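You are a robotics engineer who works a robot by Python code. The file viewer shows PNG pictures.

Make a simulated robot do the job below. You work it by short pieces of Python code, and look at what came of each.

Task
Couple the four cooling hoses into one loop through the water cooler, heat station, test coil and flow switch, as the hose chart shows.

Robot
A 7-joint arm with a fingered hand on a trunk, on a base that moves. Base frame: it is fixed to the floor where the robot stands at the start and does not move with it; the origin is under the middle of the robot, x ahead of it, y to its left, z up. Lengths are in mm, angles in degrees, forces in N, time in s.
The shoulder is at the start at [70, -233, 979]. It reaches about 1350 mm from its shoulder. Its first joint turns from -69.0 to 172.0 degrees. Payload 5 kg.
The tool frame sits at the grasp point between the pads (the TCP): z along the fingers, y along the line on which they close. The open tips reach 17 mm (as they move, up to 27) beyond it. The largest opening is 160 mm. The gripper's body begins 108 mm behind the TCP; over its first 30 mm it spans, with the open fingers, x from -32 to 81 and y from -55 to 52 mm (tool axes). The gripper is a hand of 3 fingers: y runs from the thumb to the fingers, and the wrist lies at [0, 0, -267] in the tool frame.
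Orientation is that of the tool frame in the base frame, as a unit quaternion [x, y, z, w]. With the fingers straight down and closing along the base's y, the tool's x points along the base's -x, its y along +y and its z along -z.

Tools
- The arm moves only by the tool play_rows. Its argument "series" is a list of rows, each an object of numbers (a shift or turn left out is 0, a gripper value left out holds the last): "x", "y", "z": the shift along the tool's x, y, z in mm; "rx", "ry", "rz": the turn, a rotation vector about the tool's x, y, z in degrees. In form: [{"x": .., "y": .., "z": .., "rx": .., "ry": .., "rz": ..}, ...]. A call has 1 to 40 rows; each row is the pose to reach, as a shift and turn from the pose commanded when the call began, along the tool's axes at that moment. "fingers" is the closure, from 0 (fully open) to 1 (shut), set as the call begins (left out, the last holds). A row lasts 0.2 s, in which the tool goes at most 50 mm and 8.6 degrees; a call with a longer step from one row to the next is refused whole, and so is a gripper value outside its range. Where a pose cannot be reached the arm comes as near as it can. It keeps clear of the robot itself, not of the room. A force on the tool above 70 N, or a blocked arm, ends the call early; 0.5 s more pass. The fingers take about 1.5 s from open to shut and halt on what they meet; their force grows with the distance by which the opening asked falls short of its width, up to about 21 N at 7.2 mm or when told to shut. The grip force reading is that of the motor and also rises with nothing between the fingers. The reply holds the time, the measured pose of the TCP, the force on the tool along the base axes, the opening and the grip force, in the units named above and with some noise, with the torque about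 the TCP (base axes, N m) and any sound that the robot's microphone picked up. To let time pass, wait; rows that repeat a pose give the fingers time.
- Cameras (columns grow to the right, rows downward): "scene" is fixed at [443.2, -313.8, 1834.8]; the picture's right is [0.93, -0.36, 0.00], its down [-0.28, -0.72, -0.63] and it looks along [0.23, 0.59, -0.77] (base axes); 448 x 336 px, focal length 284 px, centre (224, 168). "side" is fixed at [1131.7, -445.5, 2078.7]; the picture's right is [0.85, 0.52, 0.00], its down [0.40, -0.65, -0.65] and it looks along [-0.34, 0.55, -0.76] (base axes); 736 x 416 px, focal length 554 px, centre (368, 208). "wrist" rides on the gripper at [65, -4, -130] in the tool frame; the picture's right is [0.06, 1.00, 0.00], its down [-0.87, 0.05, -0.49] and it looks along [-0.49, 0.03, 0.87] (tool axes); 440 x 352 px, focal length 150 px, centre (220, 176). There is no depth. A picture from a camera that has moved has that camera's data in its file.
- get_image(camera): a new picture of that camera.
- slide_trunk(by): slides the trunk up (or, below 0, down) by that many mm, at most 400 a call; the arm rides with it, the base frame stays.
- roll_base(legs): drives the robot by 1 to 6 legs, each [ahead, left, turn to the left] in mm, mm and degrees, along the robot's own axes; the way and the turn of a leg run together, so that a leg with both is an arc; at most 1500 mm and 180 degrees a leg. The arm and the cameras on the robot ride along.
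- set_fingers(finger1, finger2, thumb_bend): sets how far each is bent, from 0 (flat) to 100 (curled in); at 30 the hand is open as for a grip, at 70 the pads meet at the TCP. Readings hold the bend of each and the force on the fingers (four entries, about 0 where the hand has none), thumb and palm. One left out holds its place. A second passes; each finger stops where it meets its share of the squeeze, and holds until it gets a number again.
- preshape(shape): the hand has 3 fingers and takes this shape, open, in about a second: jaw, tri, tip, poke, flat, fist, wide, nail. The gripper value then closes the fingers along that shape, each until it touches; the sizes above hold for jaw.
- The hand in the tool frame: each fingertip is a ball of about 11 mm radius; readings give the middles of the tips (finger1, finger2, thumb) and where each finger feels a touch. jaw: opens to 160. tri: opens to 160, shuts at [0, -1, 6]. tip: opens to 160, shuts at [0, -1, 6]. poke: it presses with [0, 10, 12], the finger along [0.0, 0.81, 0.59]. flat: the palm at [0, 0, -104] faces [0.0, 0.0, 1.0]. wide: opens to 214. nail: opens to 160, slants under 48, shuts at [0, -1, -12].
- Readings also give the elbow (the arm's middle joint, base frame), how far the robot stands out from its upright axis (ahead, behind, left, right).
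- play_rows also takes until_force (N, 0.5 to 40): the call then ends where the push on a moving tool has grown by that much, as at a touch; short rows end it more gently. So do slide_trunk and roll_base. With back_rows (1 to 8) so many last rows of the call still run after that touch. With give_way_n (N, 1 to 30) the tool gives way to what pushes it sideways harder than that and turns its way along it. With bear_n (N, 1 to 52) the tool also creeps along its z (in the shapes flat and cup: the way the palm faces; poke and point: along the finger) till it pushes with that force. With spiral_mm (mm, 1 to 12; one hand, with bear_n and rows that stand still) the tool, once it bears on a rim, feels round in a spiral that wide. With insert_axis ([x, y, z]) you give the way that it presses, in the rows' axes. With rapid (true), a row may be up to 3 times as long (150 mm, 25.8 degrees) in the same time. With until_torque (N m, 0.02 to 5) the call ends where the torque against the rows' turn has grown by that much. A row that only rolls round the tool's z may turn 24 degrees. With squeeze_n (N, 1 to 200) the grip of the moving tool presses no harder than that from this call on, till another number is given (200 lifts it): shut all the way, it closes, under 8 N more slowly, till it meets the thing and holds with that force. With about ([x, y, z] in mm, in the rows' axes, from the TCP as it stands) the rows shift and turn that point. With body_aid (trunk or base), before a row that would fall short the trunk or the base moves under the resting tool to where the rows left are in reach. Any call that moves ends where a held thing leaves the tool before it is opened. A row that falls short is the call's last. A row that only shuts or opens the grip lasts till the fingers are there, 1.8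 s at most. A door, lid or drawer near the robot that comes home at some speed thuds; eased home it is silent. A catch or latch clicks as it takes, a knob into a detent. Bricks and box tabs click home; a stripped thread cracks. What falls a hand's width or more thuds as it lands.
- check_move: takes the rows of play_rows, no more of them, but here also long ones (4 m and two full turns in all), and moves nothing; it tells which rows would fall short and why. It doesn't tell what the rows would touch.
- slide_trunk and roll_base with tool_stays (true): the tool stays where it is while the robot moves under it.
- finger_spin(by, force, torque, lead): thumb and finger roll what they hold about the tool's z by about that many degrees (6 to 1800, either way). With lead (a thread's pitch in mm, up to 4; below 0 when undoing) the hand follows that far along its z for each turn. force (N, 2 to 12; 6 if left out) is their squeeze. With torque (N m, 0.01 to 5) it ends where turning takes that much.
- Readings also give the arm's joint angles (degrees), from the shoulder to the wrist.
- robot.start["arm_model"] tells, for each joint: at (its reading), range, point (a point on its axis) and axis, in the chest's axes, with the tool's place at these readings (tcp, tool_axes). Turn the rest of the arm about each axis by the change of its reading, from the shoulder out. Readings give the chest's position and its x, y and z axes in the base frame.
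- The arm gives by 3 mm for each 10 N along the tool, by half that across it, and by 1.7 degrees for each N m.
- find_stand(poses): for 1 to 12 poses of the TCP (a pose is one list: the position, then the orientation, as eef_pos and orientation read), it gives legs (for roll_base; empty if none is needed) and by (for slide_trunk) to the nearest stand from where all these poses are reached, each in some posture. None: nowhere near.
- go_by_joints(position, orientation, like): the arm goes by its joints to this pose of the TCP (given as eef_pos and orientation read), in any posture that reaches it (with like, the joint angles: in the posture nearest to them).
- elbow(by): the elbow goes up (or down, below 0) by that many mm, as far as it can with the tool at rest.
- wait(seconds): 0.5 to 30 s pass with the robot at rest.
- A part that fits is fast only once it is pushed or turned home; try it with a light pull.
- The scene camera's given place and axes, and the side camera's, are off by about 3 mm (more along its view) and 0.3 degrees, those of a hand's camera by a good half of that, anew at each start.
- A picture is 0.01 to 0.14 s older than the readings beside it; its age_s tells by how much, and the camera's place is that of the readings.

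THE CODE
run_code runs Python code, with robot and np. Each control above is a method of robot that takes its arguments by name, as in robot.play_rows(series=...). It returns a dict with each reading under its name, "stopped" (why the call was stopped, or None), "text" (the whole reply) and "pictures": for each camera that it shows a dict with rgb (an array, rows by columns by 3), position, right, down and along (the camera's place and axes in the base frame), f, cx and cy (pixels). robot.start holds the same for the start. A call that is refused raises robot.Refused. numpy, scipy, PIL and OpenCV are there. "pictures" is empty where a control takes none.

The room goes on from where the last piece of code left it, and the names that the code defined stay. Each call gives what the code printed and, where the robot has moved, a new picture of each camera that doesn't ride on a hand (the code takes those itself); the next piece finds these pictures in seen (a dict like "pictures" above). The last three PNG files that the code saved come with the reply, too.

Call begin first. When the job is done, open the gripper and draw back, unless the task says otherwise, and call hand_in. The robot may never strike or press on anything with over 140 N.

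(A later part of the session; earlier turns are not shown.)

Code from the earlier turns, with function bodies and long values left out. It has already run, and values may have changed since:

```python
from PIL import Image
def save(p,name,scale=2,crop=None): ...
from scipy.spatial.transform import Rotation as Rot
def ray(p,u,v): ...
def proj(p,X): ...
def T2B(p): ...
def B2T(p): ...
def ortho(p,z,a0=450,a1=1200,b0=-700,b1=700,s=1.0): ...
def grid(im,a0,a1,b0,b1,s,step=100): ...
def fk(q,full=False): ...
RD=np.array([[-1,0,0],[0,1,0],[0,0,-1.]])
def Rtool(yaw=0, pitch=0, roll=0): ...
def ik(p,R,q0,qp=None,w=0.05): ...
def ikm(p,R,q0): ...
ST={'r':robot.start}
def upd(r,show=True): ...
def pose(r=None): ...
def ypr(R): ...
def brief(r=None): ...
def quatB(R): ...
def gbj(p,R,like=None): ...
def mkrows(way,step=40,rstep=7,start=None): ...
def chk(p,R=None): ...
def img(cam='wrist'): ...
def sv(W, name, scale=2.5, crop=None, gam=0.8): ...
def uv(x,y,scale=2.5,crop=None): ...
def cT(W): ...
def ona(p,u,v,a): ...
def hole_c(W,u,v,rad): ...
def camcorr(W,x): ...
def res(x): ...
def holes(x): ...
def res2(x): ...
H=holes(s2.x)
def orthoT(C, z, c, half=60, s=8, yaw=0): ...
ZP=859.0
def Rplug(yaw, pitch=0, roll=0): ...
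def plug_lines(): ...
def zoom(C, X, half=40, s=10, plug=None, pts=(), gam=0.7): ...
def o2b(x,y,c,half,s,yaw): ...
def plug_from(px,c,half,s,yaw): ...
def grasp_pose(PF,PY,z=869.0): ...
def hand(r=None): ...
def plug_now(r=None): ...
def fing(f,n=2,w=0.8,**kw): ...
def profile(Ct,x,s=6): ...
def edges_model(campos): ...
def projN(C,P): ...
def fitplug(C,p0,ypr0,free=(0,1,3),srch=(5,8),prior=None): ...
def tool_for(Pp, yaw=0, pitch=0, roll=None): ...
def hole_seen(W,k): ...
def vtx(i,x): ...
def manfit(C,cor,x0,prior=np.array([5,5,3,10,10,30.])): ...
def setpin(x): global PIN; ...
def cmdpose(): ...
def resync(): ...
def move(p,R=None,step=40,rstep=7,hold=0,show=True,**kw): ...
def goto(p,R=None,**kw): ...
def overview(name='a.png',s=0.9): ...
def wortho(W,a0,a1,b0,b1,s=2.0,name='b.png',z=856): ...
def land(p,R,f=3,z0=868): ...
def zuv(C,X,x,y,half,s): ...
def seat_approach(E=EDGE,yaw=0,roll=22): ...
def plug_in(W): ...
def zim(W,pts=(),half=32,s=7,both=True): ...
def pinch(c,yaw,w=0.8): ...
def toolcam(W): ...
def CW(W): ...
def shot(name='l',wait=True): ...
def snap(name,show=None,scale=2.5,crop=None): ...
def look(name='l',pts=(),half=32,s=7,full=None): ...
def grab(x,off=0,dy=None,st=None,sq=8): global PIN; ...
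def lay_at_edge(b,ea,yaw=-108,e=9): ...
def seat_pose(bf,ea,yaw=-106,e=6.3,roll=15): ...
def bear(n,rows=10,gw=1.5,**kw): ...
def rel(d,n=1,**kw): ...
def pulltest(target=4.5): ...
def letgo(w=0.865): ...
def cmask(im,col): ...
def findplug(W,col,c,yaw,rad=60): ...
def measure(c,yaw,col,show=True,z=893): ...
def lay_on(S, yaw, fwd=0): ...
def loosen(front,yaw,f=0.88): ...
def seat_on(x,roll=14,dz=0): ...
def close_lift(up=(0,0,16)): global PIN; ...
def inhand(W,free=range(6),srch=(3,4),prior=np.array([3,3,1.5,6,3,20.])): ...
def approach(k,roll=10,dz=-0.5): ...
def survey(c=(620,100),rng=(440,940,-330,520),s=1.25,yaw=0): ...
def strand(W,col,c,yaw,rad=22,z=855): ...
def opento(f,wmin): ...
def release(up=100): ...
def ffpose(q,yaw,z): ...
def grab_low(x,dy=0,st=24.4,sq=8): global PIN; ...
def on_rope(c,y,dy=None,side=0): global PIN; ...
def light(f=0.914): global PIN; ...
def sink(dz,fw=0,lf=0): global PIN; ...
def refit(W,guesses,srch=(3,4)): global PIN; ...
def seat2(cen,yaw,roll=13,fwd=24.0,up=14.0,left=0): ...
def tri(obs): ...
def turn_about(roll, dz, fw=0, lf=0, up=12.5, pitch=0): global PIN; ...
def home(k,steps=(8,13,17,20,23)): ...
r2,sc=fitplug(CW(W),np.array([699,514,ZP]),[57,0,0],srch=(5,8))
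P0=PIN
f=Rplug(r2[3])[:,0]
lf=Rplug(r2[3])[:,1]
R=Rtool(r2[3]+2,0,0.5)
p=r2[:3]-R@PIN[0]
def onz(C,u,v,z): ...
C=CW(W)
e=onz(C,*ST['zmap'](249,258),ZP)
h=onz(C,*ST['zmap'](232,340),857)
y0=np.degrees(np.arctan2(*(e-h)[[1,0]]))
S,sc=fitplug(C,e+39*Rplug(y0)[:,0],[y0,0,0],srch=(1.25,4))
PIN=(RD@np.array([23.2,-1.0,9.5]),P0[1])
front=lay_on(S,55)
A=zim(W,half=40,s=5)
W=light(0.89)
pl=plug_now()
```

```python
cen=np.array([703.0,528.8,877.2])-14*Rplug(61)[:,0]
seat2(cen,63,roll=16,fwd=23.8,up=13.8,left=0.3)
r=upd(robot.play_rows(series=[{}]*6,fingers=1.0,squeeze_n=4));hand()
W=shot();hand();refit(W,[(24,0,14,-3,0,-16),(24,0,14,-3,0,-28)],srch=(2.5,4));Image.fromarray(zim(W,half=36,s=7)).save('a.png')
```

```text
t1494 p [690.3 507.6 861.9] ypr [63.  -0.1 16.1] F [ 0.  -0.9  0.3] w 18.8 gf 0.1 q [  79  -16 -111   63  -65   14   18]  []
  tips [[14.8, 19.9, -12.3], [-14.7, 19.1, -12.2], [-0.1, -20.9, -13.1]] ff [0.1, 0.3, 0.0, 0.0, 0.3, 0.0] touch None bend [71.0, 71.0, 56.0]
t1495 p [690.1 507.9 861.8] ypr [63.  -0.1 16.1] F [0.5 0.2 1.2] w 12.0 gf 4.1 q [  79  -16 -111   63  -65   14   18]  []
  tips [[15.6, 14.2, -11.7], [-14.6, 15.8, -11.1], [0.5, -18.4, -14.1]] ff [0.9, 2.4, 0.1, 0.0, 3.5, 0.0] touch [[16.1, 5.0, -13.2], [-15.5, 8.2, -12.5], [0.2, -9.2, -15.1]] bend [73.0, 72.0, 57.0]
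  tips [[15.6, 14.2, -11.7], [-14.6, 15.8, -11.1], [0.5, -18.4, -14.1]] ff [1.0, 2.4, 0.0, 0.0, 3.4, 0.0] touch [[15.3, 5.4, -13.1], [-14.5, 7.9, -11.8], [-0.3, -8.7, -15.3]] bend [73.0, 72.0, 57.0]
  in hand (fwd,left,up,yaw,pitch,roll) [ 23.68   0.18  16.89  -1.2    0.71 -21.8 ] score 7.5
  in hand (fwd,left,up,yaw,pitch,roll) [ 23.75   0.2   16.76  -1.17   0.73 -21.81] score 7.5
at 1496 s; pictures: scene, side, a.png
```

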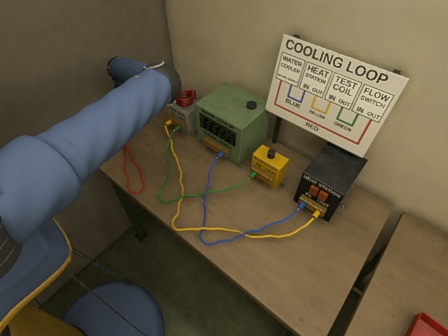

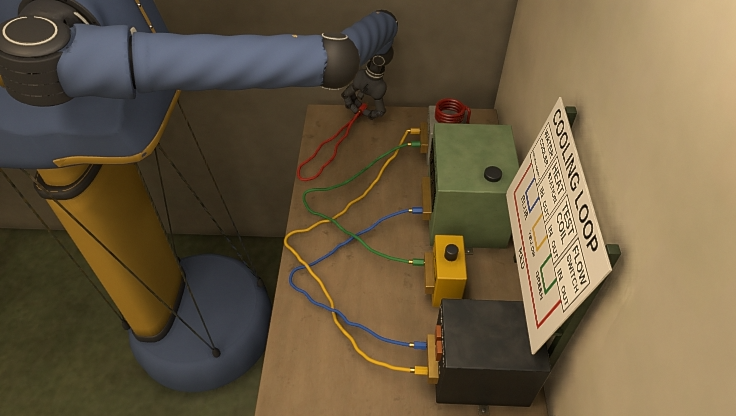

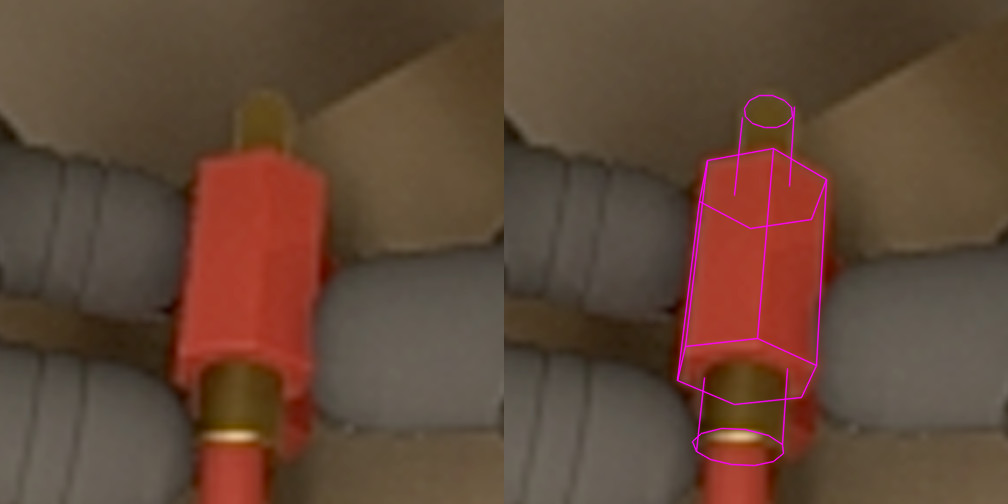

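```python
p,R=pose();resync();r=move(p+[0,0,14],R,step=3,show=False)
r=upd(robot.play_rows(series=[{}]*6,fingers=1.0,squeeze_n=200));hand()
upd(robot.wait(seconds=2.0),False);hand()
W=shot(wait=False);refit(W,[(24,0,15,-3,0,-22),(24,0,15,-3,0,-30)],srch=(1.25,4));Image.fromarray(zim(W,half=36,s=7)).save('a.png')
```

```text
t1498 p [688.6 508.6 877.2] ypr [63.  -0.1 16.1] F [-0.5 -0.9 -0.3] w 9.9 gf 21.0 q [  80  -16 -110   64  -65   14   18]  []
  tips [[15.2, 13.8, -12.2], [-14.6, 16.4, -12.0], [0.3, -17.4, -13.9]] ff [7.3, 10.1, 0.0, 0.1, 18.5, 0.0] touch [[15.7, 4.5, -13.2], [-14.8, 7.4, -13.5], [-0.4, -9.0, -14.8]] bend [73.0, 72.0, 58.0]
  tips [[15.2, 13.8, -12.2], [-14.6, 16.4, -12.0], [0.3, -17.4, -13.9]] ff [7.3, 10.1, 0.0, 0.0, 18.5, 0.1] touch [[14.9, 5.0, -12.6], [-16.2, 8.4, -13.6], [0.1, -9.0, -15.1]] bend [73.0, 72.0, 58.0]
  in hand (fwd,left,up,yaw,pitch,roll) [ 23.93   0.26  17.72  -1.94   2.36 -20.64] score 7.1
  in hand (fwd,left,up,yaw,pitch,roll) [ 23.92   0.25  17.71  -1.98   2.32 -20.78] score 7.1
at 1500 s; pictures: scene, side, a.png
```

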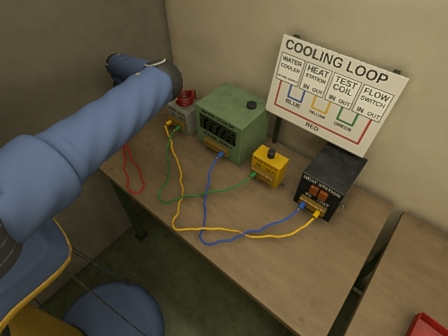

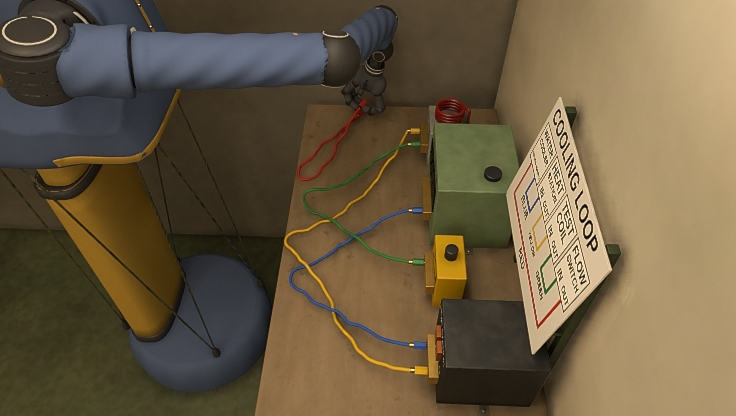

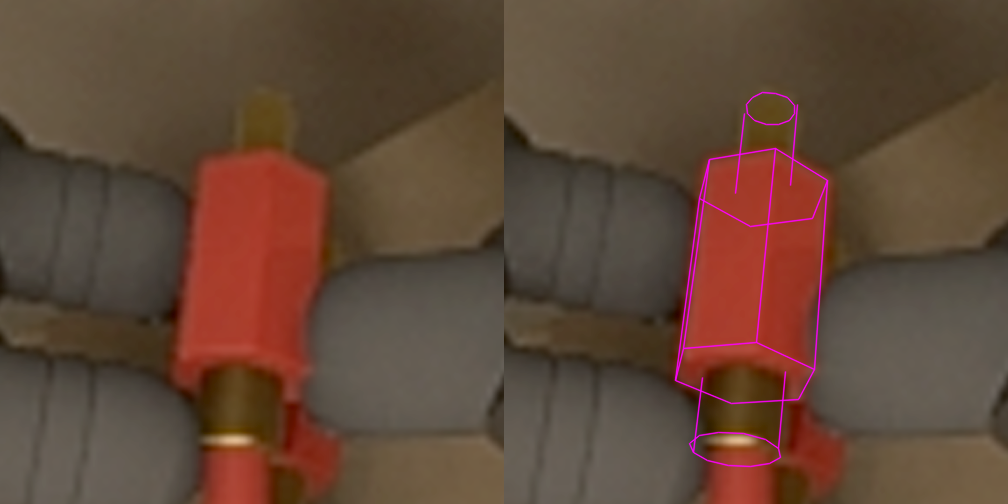

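```python
PIN=(RD@np.array([25.0,0.25,15.5]),RD@Rplug(-2,1.5,-21))
move([700,480,930],Rtool(58,0,10),step=10,rstep=4,show=False,until_force=5)
move([755,400,985],Rtool(42,0,5),step=12,rstep=4,show=False,until_force=5)
move([790,280,1000],Rtool(18,0,5),step=12,rstep=4,show=False,until_force=5)
r=move([795,130,1000],Rtool(-12,0,5),step=12,rstep=4,until_force=5);hand()
overview()
```

```text
t1521 p [ 794.6  130.2 1000.4] ypr [-12.1  -0.2   4.8] F [-0.4  0.9 -0.3] w 9.9 gf 21.3 q [  93   22 -106  101  -70    0   90]  []
  tips [[15.1, 13.6, -12.3], [-14.6, 16.4, -12.0], [0.3, -17.4, -13.9]] ff [7.6, 10.1, 0.0, 0.0, 18.5, 0.0] touch [[15.2, 5.3, -13.3], [-14.9, 7.9, -12.9], [-0.1, -9.1, -14.7]] bend [73.0, 72.0, 58.0]
at 1521 s; pictures: scene, side, a.png
```

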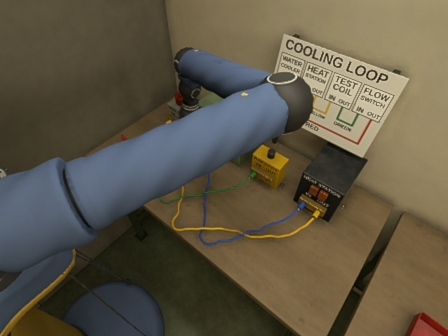

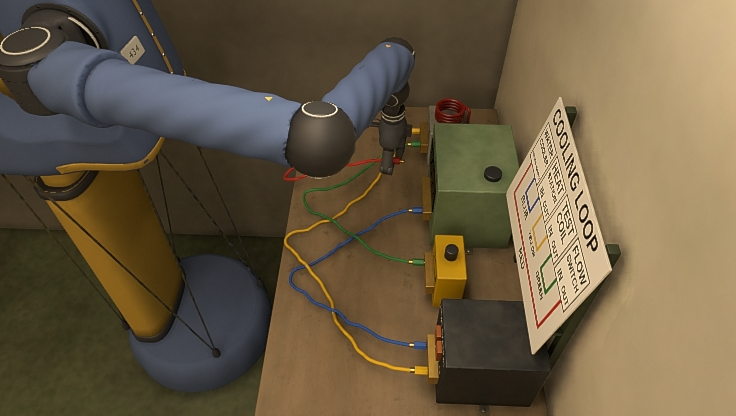

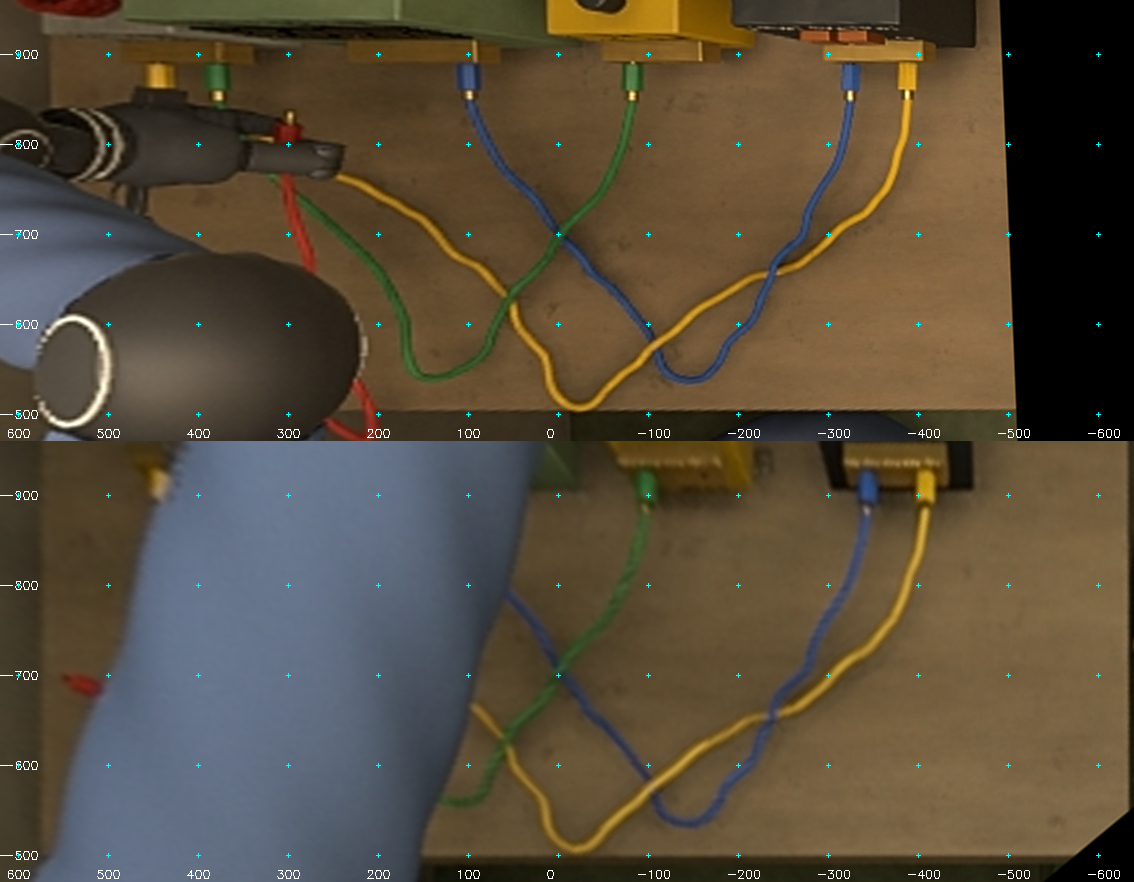

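```python
move([765,-40,990],Rtool(-38,0,5),step=12,rstep=4,show=False,until_force=5)
r=move([730,-190,965],Rtool(-45,0,8),step=12,rstep=4,until_force=5);hand()
overview()
```

```text
t1535 p [ 728.6 -189.6  965.2] ypr [-45.    0.    8.1] F [-0.3 -0.3 -0.5] w 9.8 gf 20.6 q [  88   57 -107  115  -66  -11  100]  []
  tips [[15.1, 13.6, -12.3], [-14.4, 15.4, -11.8], [0.3, -17.4, -13.9]] ff [7.9, 10.1, 0.1, 0.0, 18.7, 0.0] touch [[15.3, 5.7, -12.8], [-14.5, 8.3, -12.9], [-0.6, -8.7, -15.0]] bend [73.0, 73.0, 58.0]
at 1535 s; pictures: scene, side, a.png
```

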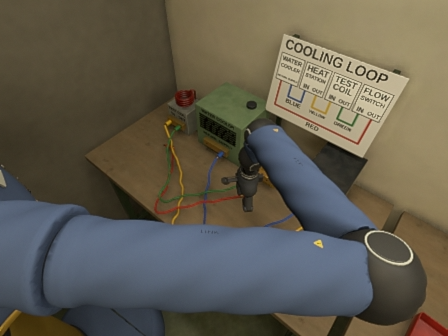

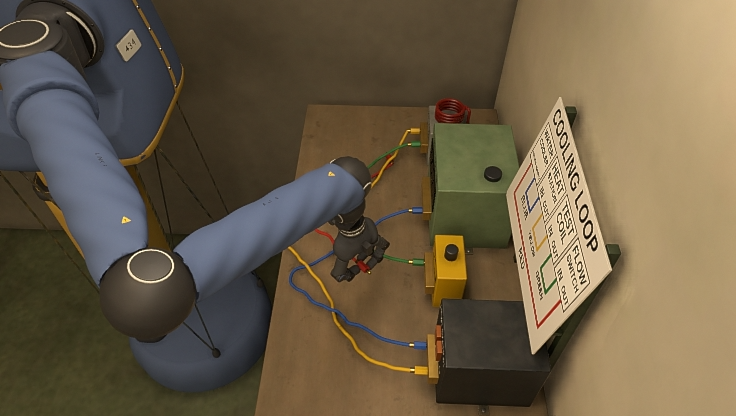

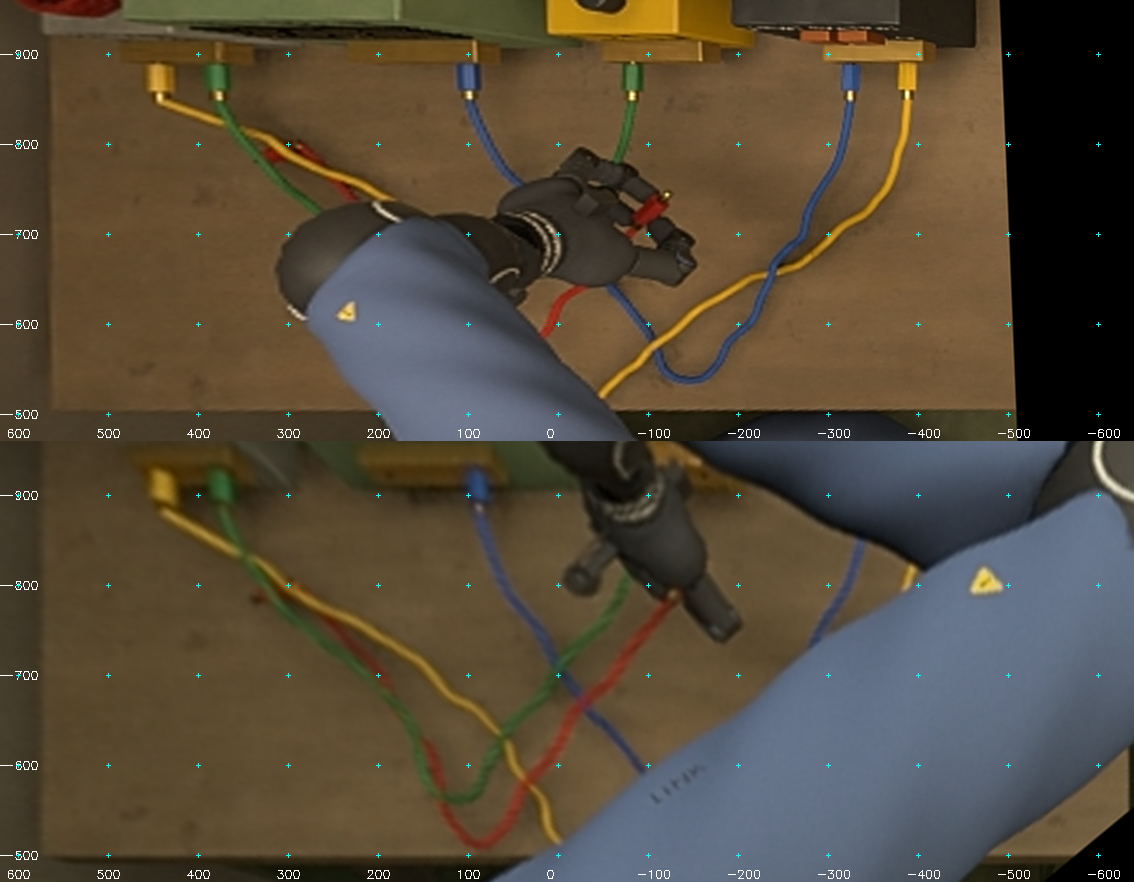

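```python
tp,tR=tool_for(H['FOUT']+[-70,0,12],0,0,17);r=move(tp,tR,step=10,rstep=4,until_force=5,show=False)
tp,tR=tool_for(H['FOUT']+[-52,0,0],0,0,17);r=goto(tp,tR,step=6,rstep=4,until_force=4);hand()
W=shot();sv(W,'b.png',2.0);P0=PIN;refit(W,[(25,0.2,15,-2,1.5,-21),(25,0.2,15,-2,1.5,-28)],srch=(1.25,4));Image.fromarray(zim(W,half=36,s=7)).save('a.png');hole_seen(W,'FOUT')
```

```text
t1540 p [ 809.8 -185.8  895.6] ypr [ 1.8 -0.8 17. ] F [-0.4 -0.1 -0.1] w 9.8 gf 20.3 q [  84   51 -110   94  -55    7   40]  []
  tips [[15.1, 13.6, -12.3], [-14.4, 15.4, -11.8], [0.3, -17.4, -13.9]] ff [8.5, 9.7, 0.0, 0.0, 18.8, 0.0] touch [[14.8, 6.6, -13.4], [-15.3, 7.7, -12.5], [0.2, -9.1, -14.8]] bend [73.0, 73.0, 58.0]
  in hand (fwd,left,up,yaw,pitch,roll) [ 25.09  -0.52  17.06  -3.97   9.11 -27.32] score 7.5
  in hand (fwd,left,up,yaw,pitch,roll) [ 25.03  -0.51  17.13  -3.94   9.04 -27.25] score 7.5
  hole seen [ 886.65 -189.35  910.96] off [ 0.   -0.82 -0.09]
at 1541 s; pictures: scene, side, b.png, a.png
```

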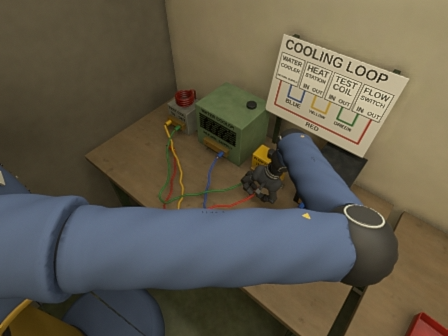

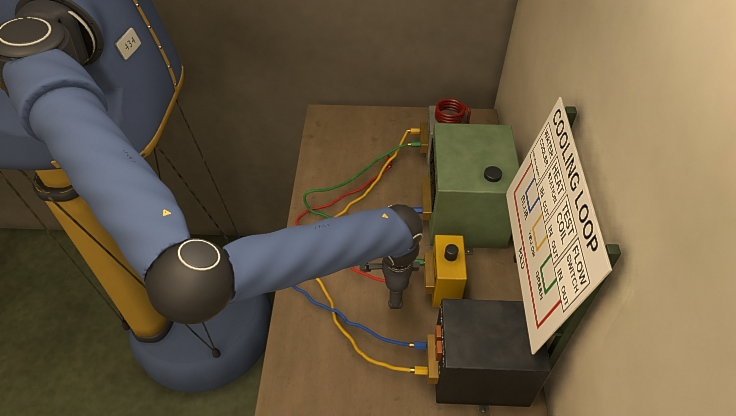

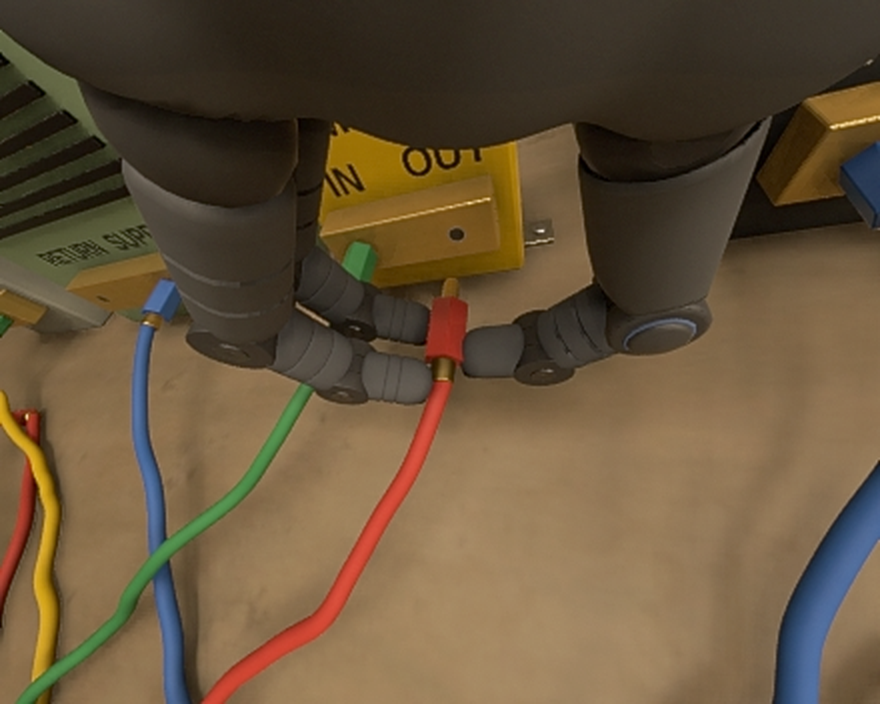

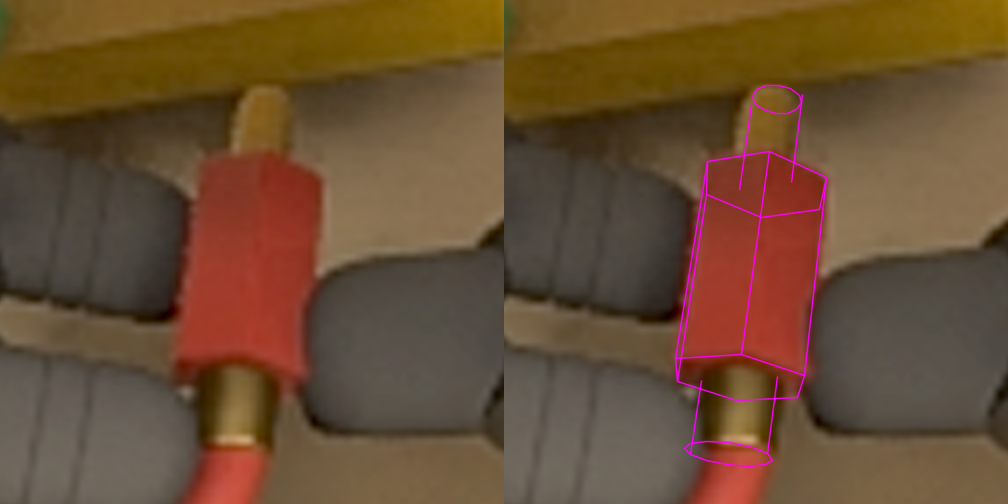

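```python
PIN=(RD@np.array([24.8,0.3,16.2]),RD@Rplug(-2.4,3.8,-23))
r=approach('FOUT',roll=17,dz=-0.3)
```

```text
t1542 p [ 816.  -184.8  897.7] ypr [ 2.6 -3.3 17.2] F [-0.4  0.7  0.9] w 9.8 gf 21.2 q [  84   49 -110   91  -58   10   39]  []
  tips [[15.1, 13.6, -12.3], [-14.4, 15.4, -11.8], [0.3, -17.4, -13.9]] ff [8.4, 9.8, 0.0, 0.0, 18.8, 0.0] touch [[15.0, 5.3, -13.0], [-15.6, 8.3, -13.2], [0.3, -9.1, -14.7]] bend [73.0, 73.0, 58.0]
  in hand (fwd,left,up,yaw,pitch,roll) [ 24.95  -0.33  17.36  -3.39   8.99 -24.59] score 7.0
  hole seen [ 886.65 -189.3   911.76] off [ 0.   -0.78  0.72]
t1544 p [ 837.9 -184.3  897.7] ypr [ 2.6 -3.3 17.2] F [-1.5  1.  -1.2] w 10.2 gf 20.8 q [  84   47 -110   88  -58   12   38]  []
  hole seen [ 886.65 -188.54  911.72] off [ 0.   -0.02  0.67]
t1545 p [ 843.9 -186.1  896.8] ypr [ 2.3 -3.3 17.3] F [-1.2  2.  -0.8] w 10.2 gf 21.2 q [  84   47 -110   87  -58   12   37]  []
t1548 p [ 847.4 -187.1  895.7] ypr [ 2.3 -3.2 17.1] F [-1.5  1.5 -0.9] w 10.2 gf 20.5 q [  84   46 -109   86  -58   13   37]  []
  tips [[15.1, 13.6, -12.3], [-14.4, 15.4, -11.8], [0.3, -17.4, -13.9]] ff [7.9, 9.8, 0.0, 0.0, 18.2, 0.0] touch [[14.6, 6.2, -11.8], [-14.6, 7.2, -13.0], [-0.2, -9.7, -14.9]] bend [73.0, 73.0, 58.0]
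  tip [ 887.17 -190.12  909.88] mean [-1.39  1.24 -0.64] []
at 1549 s; pictures: scene, side, a.png
```

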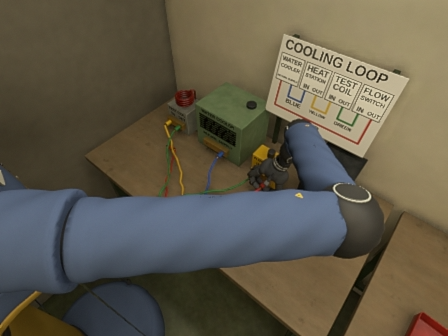

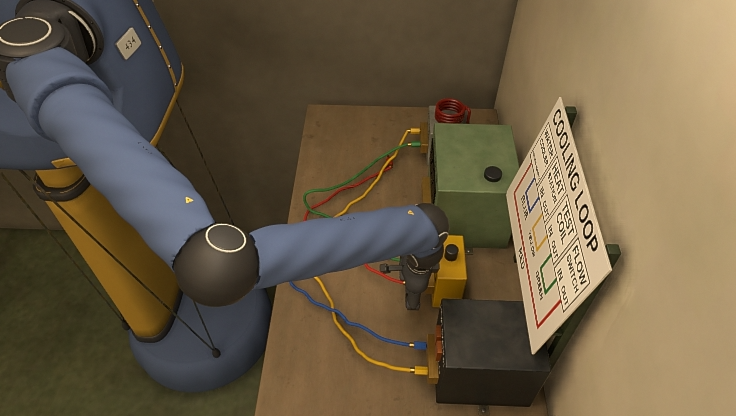

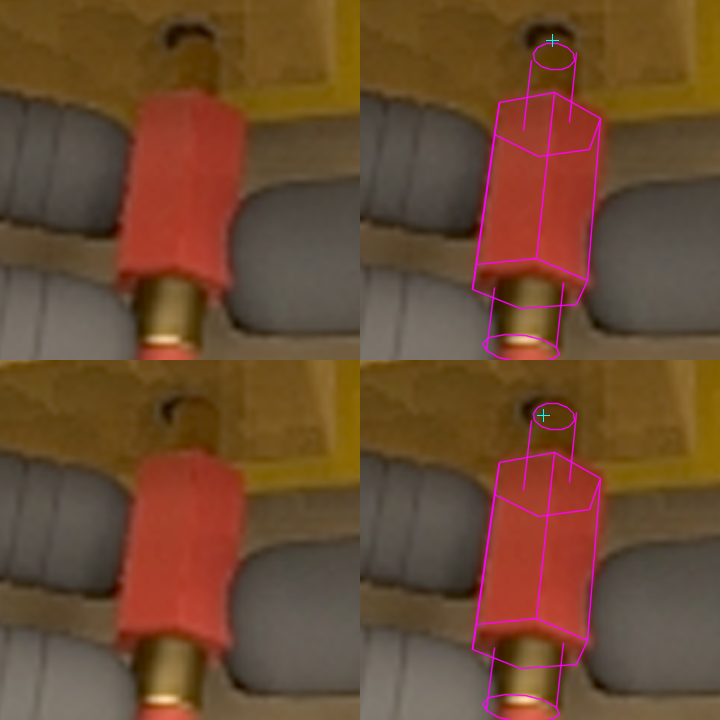

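```python
W=shot();A=zim(W,[H['FOUT']],30,6);brief();hand()
rel([-4,0,0],2);W=shot();B=zim(W,[H['FOUT']],30,6);brief();hole_seen(W,'FOUT')
pl=plug_now();print('tip',pl[0]+14*pl[1][:,0],H['FOUT'])
Image.fromarray(np.vstack([A,B])).save('a.png')
```

```text
t1549 p [ 847.5 -187.   895.7] ypr [ 2.3 -3.2 17.1] F [-2.   1.7 -1.2] w 10.2 gf 20.4 q [  84   46 -109   86  -58   13   37]  []
  tips [[15.1, 13.6, -12.3], [-14.4, 15.4, -11.8], [0.3, -17.4, -13.9]] ff [7.9, 9.8, 0.0, 0.1, 18.3, 0.0] touch [[15.4, 5.6, -11.2], [-14.6, 8.4, -13.2], [-0.3, -8.6, -14.5]] bend [73.0, 73.0, 58.0]
t1550 p [ 842.6 -186.8  896.1] ypr [ 2.5 -3.2 17. ] F [-1.   1.8 -0.9] w 10.2 gf 20.6 q [  84   47 -109   87  -58   12   37]  []
  hole seen [ 886.65 -188.41  909.67] off [ 0.    0.12 -1.38]
tip [ 882.4  -189.74  910.28] [ 886.65 -188.52  911.05]
at 1550 s; pictures: scene, side, a.png
```

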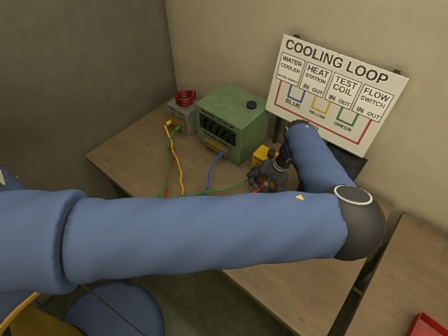

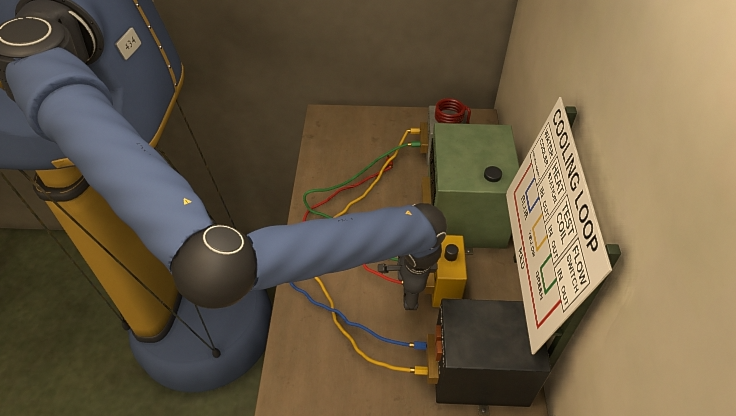

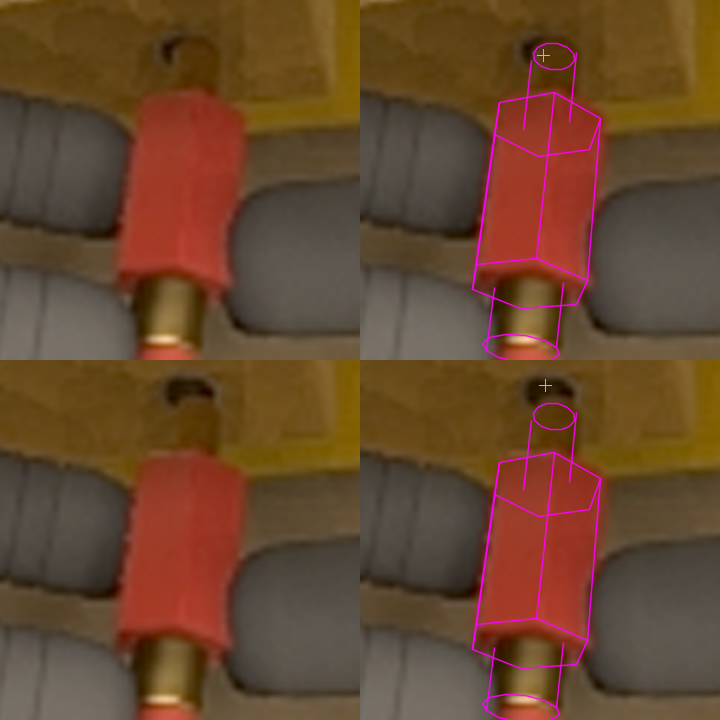

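```python
rel([1,1.7,-1.5],2);W=shot();A=zim(W,[H['FOUT']],30,6);brief()
r=bear(4)
W=shot();B=zim(W,[H['FOUT']],30,6)
Image.fromarray(np.vstack([A,B])).save('a.png')
```

```text
t1552 p [ 843.9 -185.8  893.5] ypr [ 2.5 -3.2 17. ] F [-1.1  1.5  0.3] w 10.2 gf 20.6 q [  84   47 -109   87  -58   12   37]  []
t1554 p [ 848.9 -184.9  895.5] ypr [ 2.5 -3.2 17. ] F [-1.1  0.7 -0.1] w 10.2 gf 21.6 q [  84   46 -109   86  -58   12   37]  []
  tips [[15.1, 13.6, -12.3], [-14.4, 15.4, -11.8], [0.3, -17.4, -13.9]] ff [8.0, 9.8, 0.1, 0.0, 18.5, 0.0] touch [[14.8, 6.0, -11.9], [-15.2, 8.0, -12.7], [0.5, -8.9, -14.4]] bend [73.0, 73.0, 58.0]
  tip [ 888.7  -187.86  909.68] mean [-1.32  1.11 -0.57] []
at 1555 s; pictures: scene, side, a.png
```

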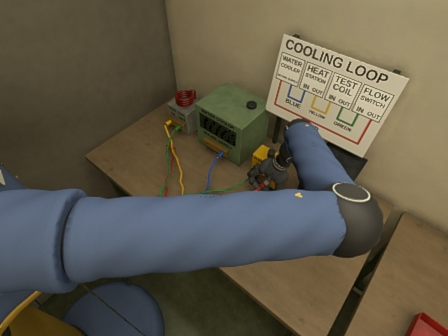

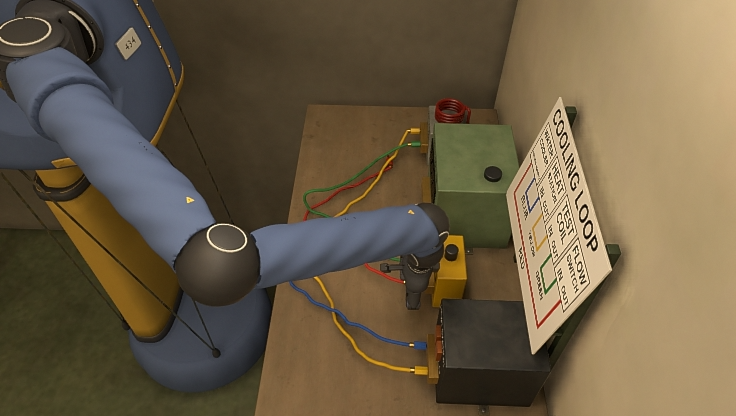

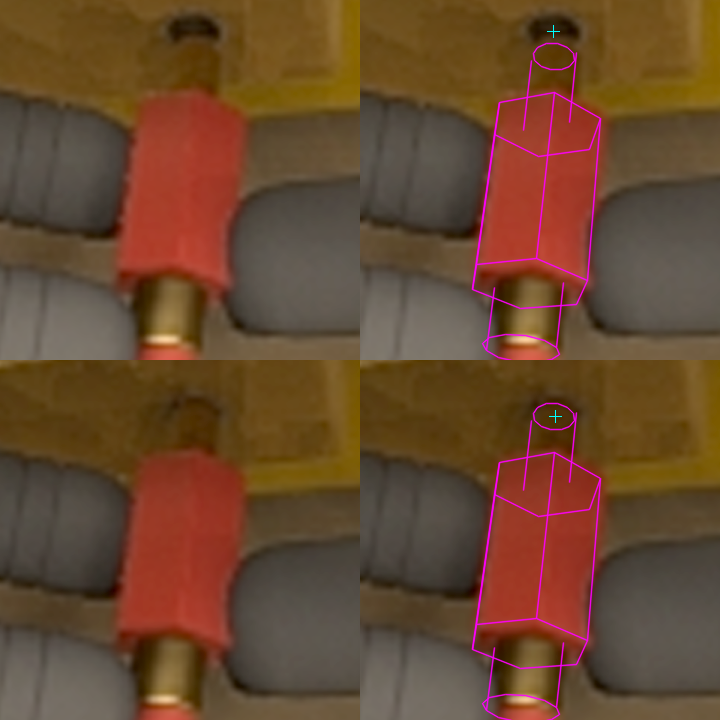

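```python
r=bear(5)
W=shot();B=zim(W,[H['FOUT']],30,6)
Image.fromarray(B).save('a.png')
```

```text
t1557 p [ 851.5 -183.2  893.8] ypr [ 2.3 -3.1 17.1] F [-3.7  1.5 -0.1] w 9.6 gf 21.2 q [  84   46 -109   85  -58   13   37]  []
  tips [[15.1, 13.6, -12.3], [-14.4, 15.4, -11.8], [0.3, -17.4, -13.9]] ff [8.9, 9.6, 0.1, 0.0, 18.7, 0.0] touch [[14.6, 5.2, -11.6], [-15.5, 8.0, -12.5], [0.2, -9.2, -14.5]] bend [73.0, 73.0, 58.0]
  tip [ 891.33 -186.27  908.05] mean [-2.64  1.68 -1.18] []
at 1557 s; pictures: scene, side, a.png
```

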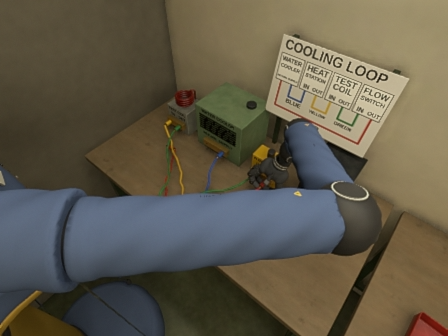

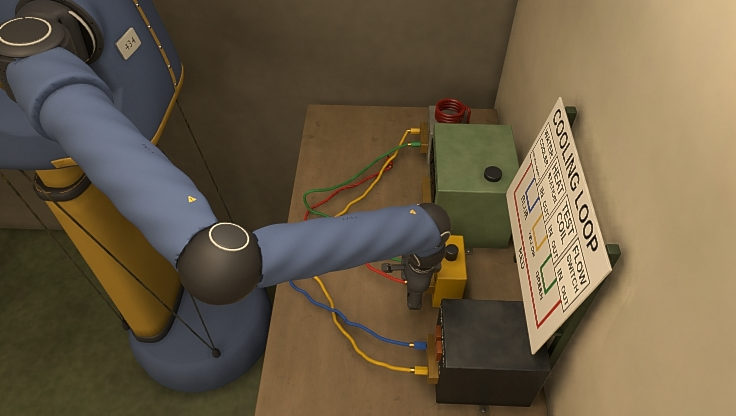

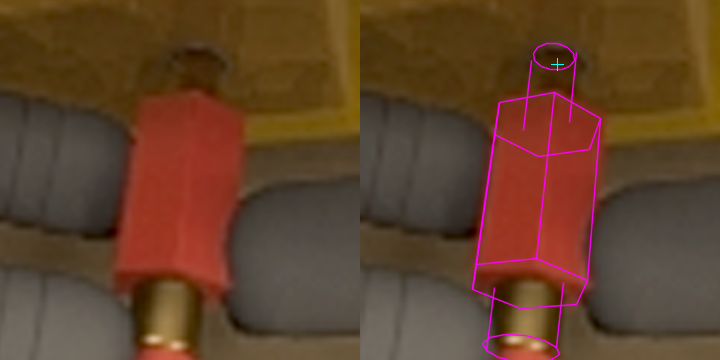

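```python
s=home('FOUT');print('snap',s)
```

```text
t1559 p [ 853.2 -182.2  893.9] ypr [ 2.2 -3.1 17.1] F [-7.2  0.8 -2. ] w 9.5 gf 20.6 q [  84   46 -109   85  -58   13   37]  []
  tips [[15.1, 13.6, -12.3], [-14.4, 15.4, -11.8], [0.3, -17.4, -13.9]] ff [8.7, 9.6, 0.0, 0.0, 18.5, 0.1] touch [[15.1, 6.1, -12.5], [-14.5, 6.8, -12.9], [0.1, -9.6, -14.1]] bend [73.0, 73.0, 58.0]
  tip [ 892.94 -185.3   908.14] mean [-6.26  1.32 -1.28] []
t1561 p [ 855.6 -184.   893.7] ypr [ 2.2 -3.1 17.1] F [-12.8   0.7  -0.3] w 9.5 gf 21.2 q [  84   45 -109   84  -58   13   36]  []
  tips [[15.1, 13.6, -12.3], [-14.4, 15.4, -11.8], [0.3, -17.4, -13.9]] ff [8.6, 9.6, 0.0, 0.1, 18.5, 0.1] touch [[15.6, 6.1, -11.8], [-15.1, 8.0, -13.1], [-0.1, -8.7, -14.1]] bend [73.0, 73.0, 58.0]
  tip [ 895.37 -187.1   907.94] mean [-9.8   1.23 -0.7 ] []
t1563 p [ 856.2 -183.9  893.3] ypr [ 2.2 -3.1 17.1] F [-17.6   1.6  -0.1] w 9.5 gf 21.1 q [  83   45 -109   84  -58   13   36]  []
  tips [[15.1, 13.6, -12.3], [-14.4, 15.4, -11.8], [0.3, -17.4, -13.9]] ff [8.9, 9.6, 0.1, 0.0, 18.5, 0.0] touch [[16.0, 5.8, -11.6], [-14.5, 8.6, -12.3], [0.4, -8.1, -13.6]] bend [73.0, 73.0, 58.0]
  tip [ 896.   -186.99  907.54] mean [-16.27   1.11   0.06] []
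t1565 p [ 858.3 -183.6  893.3] ypr [ 2.4 -3.1 17.1] F [-19.8   1.5   0.3] w 9.5 gf 20.9 q [  83   45 -109   84  -58   13   36]  []
  tips [[15.1, 13.6, -12.3], [-14.4, 15.4, -11.8], [0.3, -17.4, -13.9]] ff [9.3, 9.2, 0.0, 0.1, 17.9, 0.0] touch [[16.5, 6.2, -11.7], [-13.9, 8.1, -13.6], [-0.2, -8.8, -14.1]] bend [73.0, 73.0, 58.0]
  tip [ 898.08 -186.67  907.55] mean [-18.86   0.83  -0.19] []
t1566 p [ 860.8 -183.   893.5] ypr [ 2.5 -3.1 17. ] F [-21.3   0.7  -0.7] w 9.2 gf 21.0 q [  83   45 -109   84  -58   13   36]  []
  tips [[15.1, 13.6, -12.3], [-14.4, 15.4, -11.8], [0.3, -17.4, -13.9]] ff [9.8, 10.4, 0.0, 0.0, 17.9, 0.1] touch [[14.5, 6.6, -12.2], [-14.5, 8.2, -14.5], [-0.1, -7.9, -14.6]] bend [73.0, 73.0, 58.0]
  tip [ 900.62 -185.91  907.75] mean [-20.5    1.03  -1.54] []
t1567 p [ 860.8 -183.   893.5] ypr [ 2.5 -3.1 17. ] F [-22.    0.9  -2. ] w 9.2 gf 21.2 q [  83   45 -109   84  -58   13   36]  []
snap False
at 1567 s; pictures: scene, side, a.png
```

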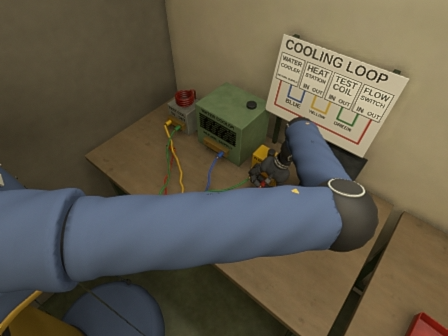

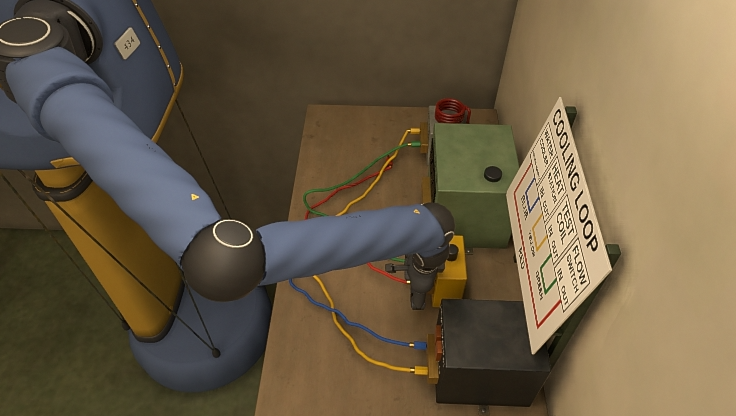

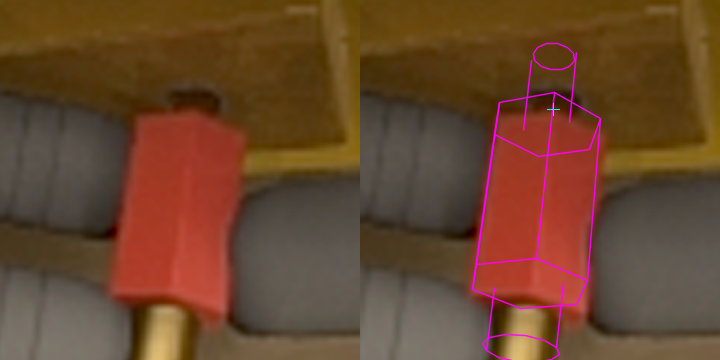

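```python
for i in range(3):
    rel([-0.9,0,0],1);r=upd(robot.wait(seconds=0.5),False);print(B2T(r['mean force']),pose()[0],r.get('heard'))
    if B2T(r['mean force'])[0]>-6: break
W=shot();hand()
Image.fromarray(zim(W,[H['FOUT']],34,8)).save('a.png');sv(W,'w.png') if False else None
print(ST['r'].keys())
```

```text
[-21.61   0.4   -1.87] [ 860.82 -182.98  893.5 ] None
[-17.49   1.35  -2.06] [ 860.69 -183.02  893.6 ] None
[-17.76   1.41  -2.28] [ 860.69 -183.02  893.6 ] None
  tips [[15.1, 13.6, -12.3], [-14.4, 15.4, -11.8], [0.2, -16.5, -12.9]] ff [9.8, 10.3, 0.0, 0.1, 17.8, 0.0] touch [[14.7, 6.9, -11.5], [-13.9, 8.3, -14.0], [0.0, -8.1, -13.6]] bend [73.0, 73.0, 58.0]
dict_keys(['stopped', 'text', 'clock', 'eef_pos', 'orientation', 'ft_force', 'mean force', 'moment', 'gripper_width', 'gripper_force', 'shape', 'bend', 'finger forces', 'fingertips', 'touch', 'joint angles', 'elbow', 'trunk travel left (down, up)', 'robot x, y, heading', 'stands out', 'chest position', 'chest axes', 'pictures'])
at 1571 s; pictures: scene, side, a.png
```

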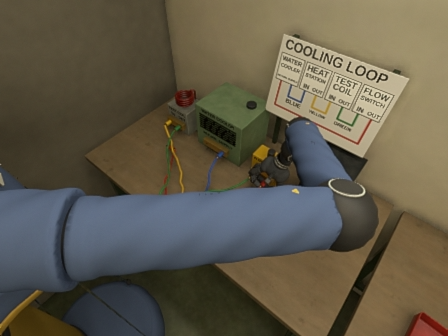

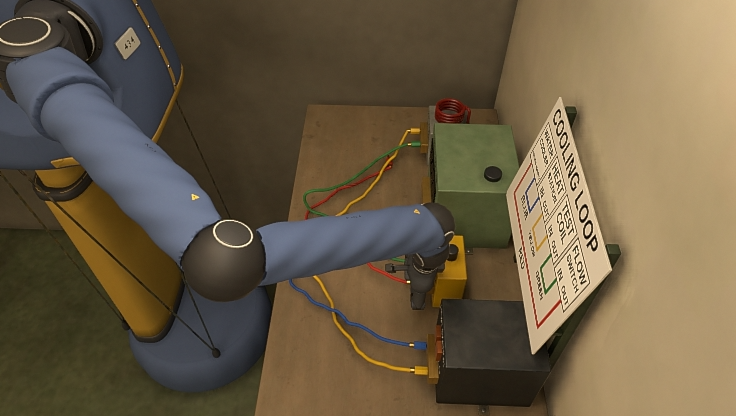

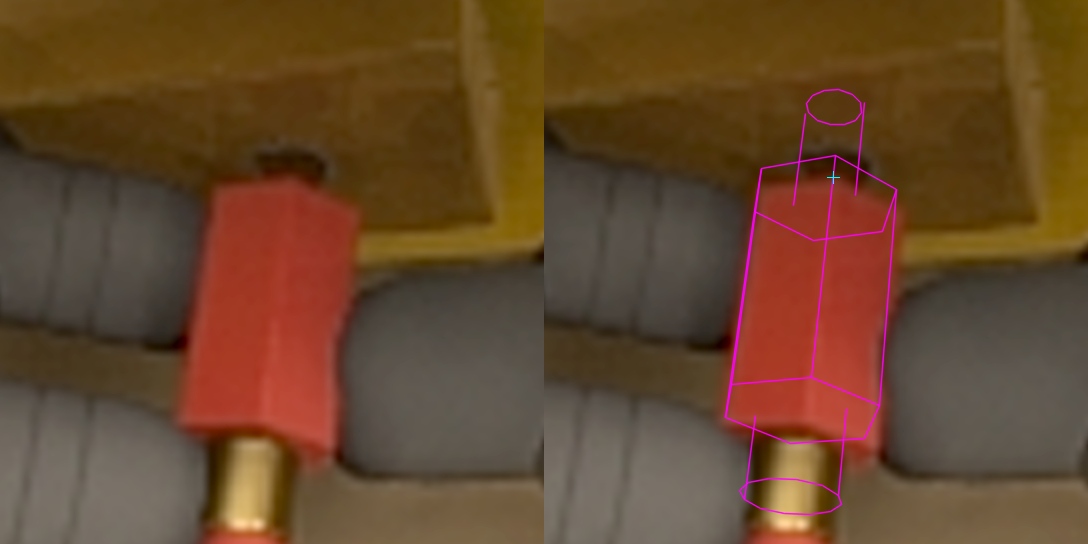

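```python
for i in range(4):
    rel([-1.3,0,0],2);r=upd(robot.wait(seconds=0.5),False);print(B2T(r['mean force']),B2T(r['moment']),pose()[0],r.get('heard'))
    if B2T(r['mean force'])[0]>-6: break
W=shot();hand()
P_old=PIN
refit(W,[(21,0.3,16,-2.4,4,-23),(21,0.3,16,-2.4,10,-23),(21,0.3,19,-2.4,12,-20),(23,0.3,14,-2.4,12,-20)],srch=(2,4))
pl=plug_now();print('front',pl[0],'dir',pl[1][:,0],H['FOUT'])
Image.fromarray(zim(W,[H['FOUT']],34,8)).save('a.png')
```

```text
[-12.65   1.05  -2.42] [-0.   -0.11 -0.08] [ 860.46 -183.01  893.8 ] None
[-11.28  -0.51  -1.35] [ 0.01 -0.17 -0.08] [ 860.47 -182.78  893.7 ] None
[-7.39 -1.28 -2.12] [ 0.   -0.06 -0.08] [ 858.49 -183.06  893.2 ] None
[-2.43  1.03 -3.06] [-0.01  0.07 -0.08] [ 858.12 -183.31  893.6 ] None
  tips [[15.1, 13.6, -12.3], [-14.4, 15.4, -11.8], [0.2, -16.5, -12.9]] ff [9.8, 9.6, 0.1, 0.0, 18.8, 0.0] touch [[16.5, 5.4, -13.1], [-14.6, 6.7, -14.0], [-0.5, -8.9, -13.9]] bend [73.0, 73.0, 58.0]
  in hand (fwd,left,up,yaw,pitch,roll) [ 20.92  -0.84  19.09  -4.    10.56 -29.08] score 7.8
  in hand (fwd,left,up,yaw,pitch,roll) [ 21.55  -0.85  18.58  -3.95  11.89 -29.48] score 7.9
  in hand (fwd,left,up,yaw,pitch,roll) [ 21.07  -0.85  19.14  -4.    11.44 -29.14] score 7.9
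  in hand (fwd,left,up,yaw,pitch,roll) [ 22.04  -0.82  18.2   -3.79  12.96 -30.02] score 7.8
front [ 880.51 -188.46  910.44] dir [ 0.99 -0.06  0.11] [ 886.65 -188.52  911.05]
at 1577 s; pictures: scene, side, a.png
```

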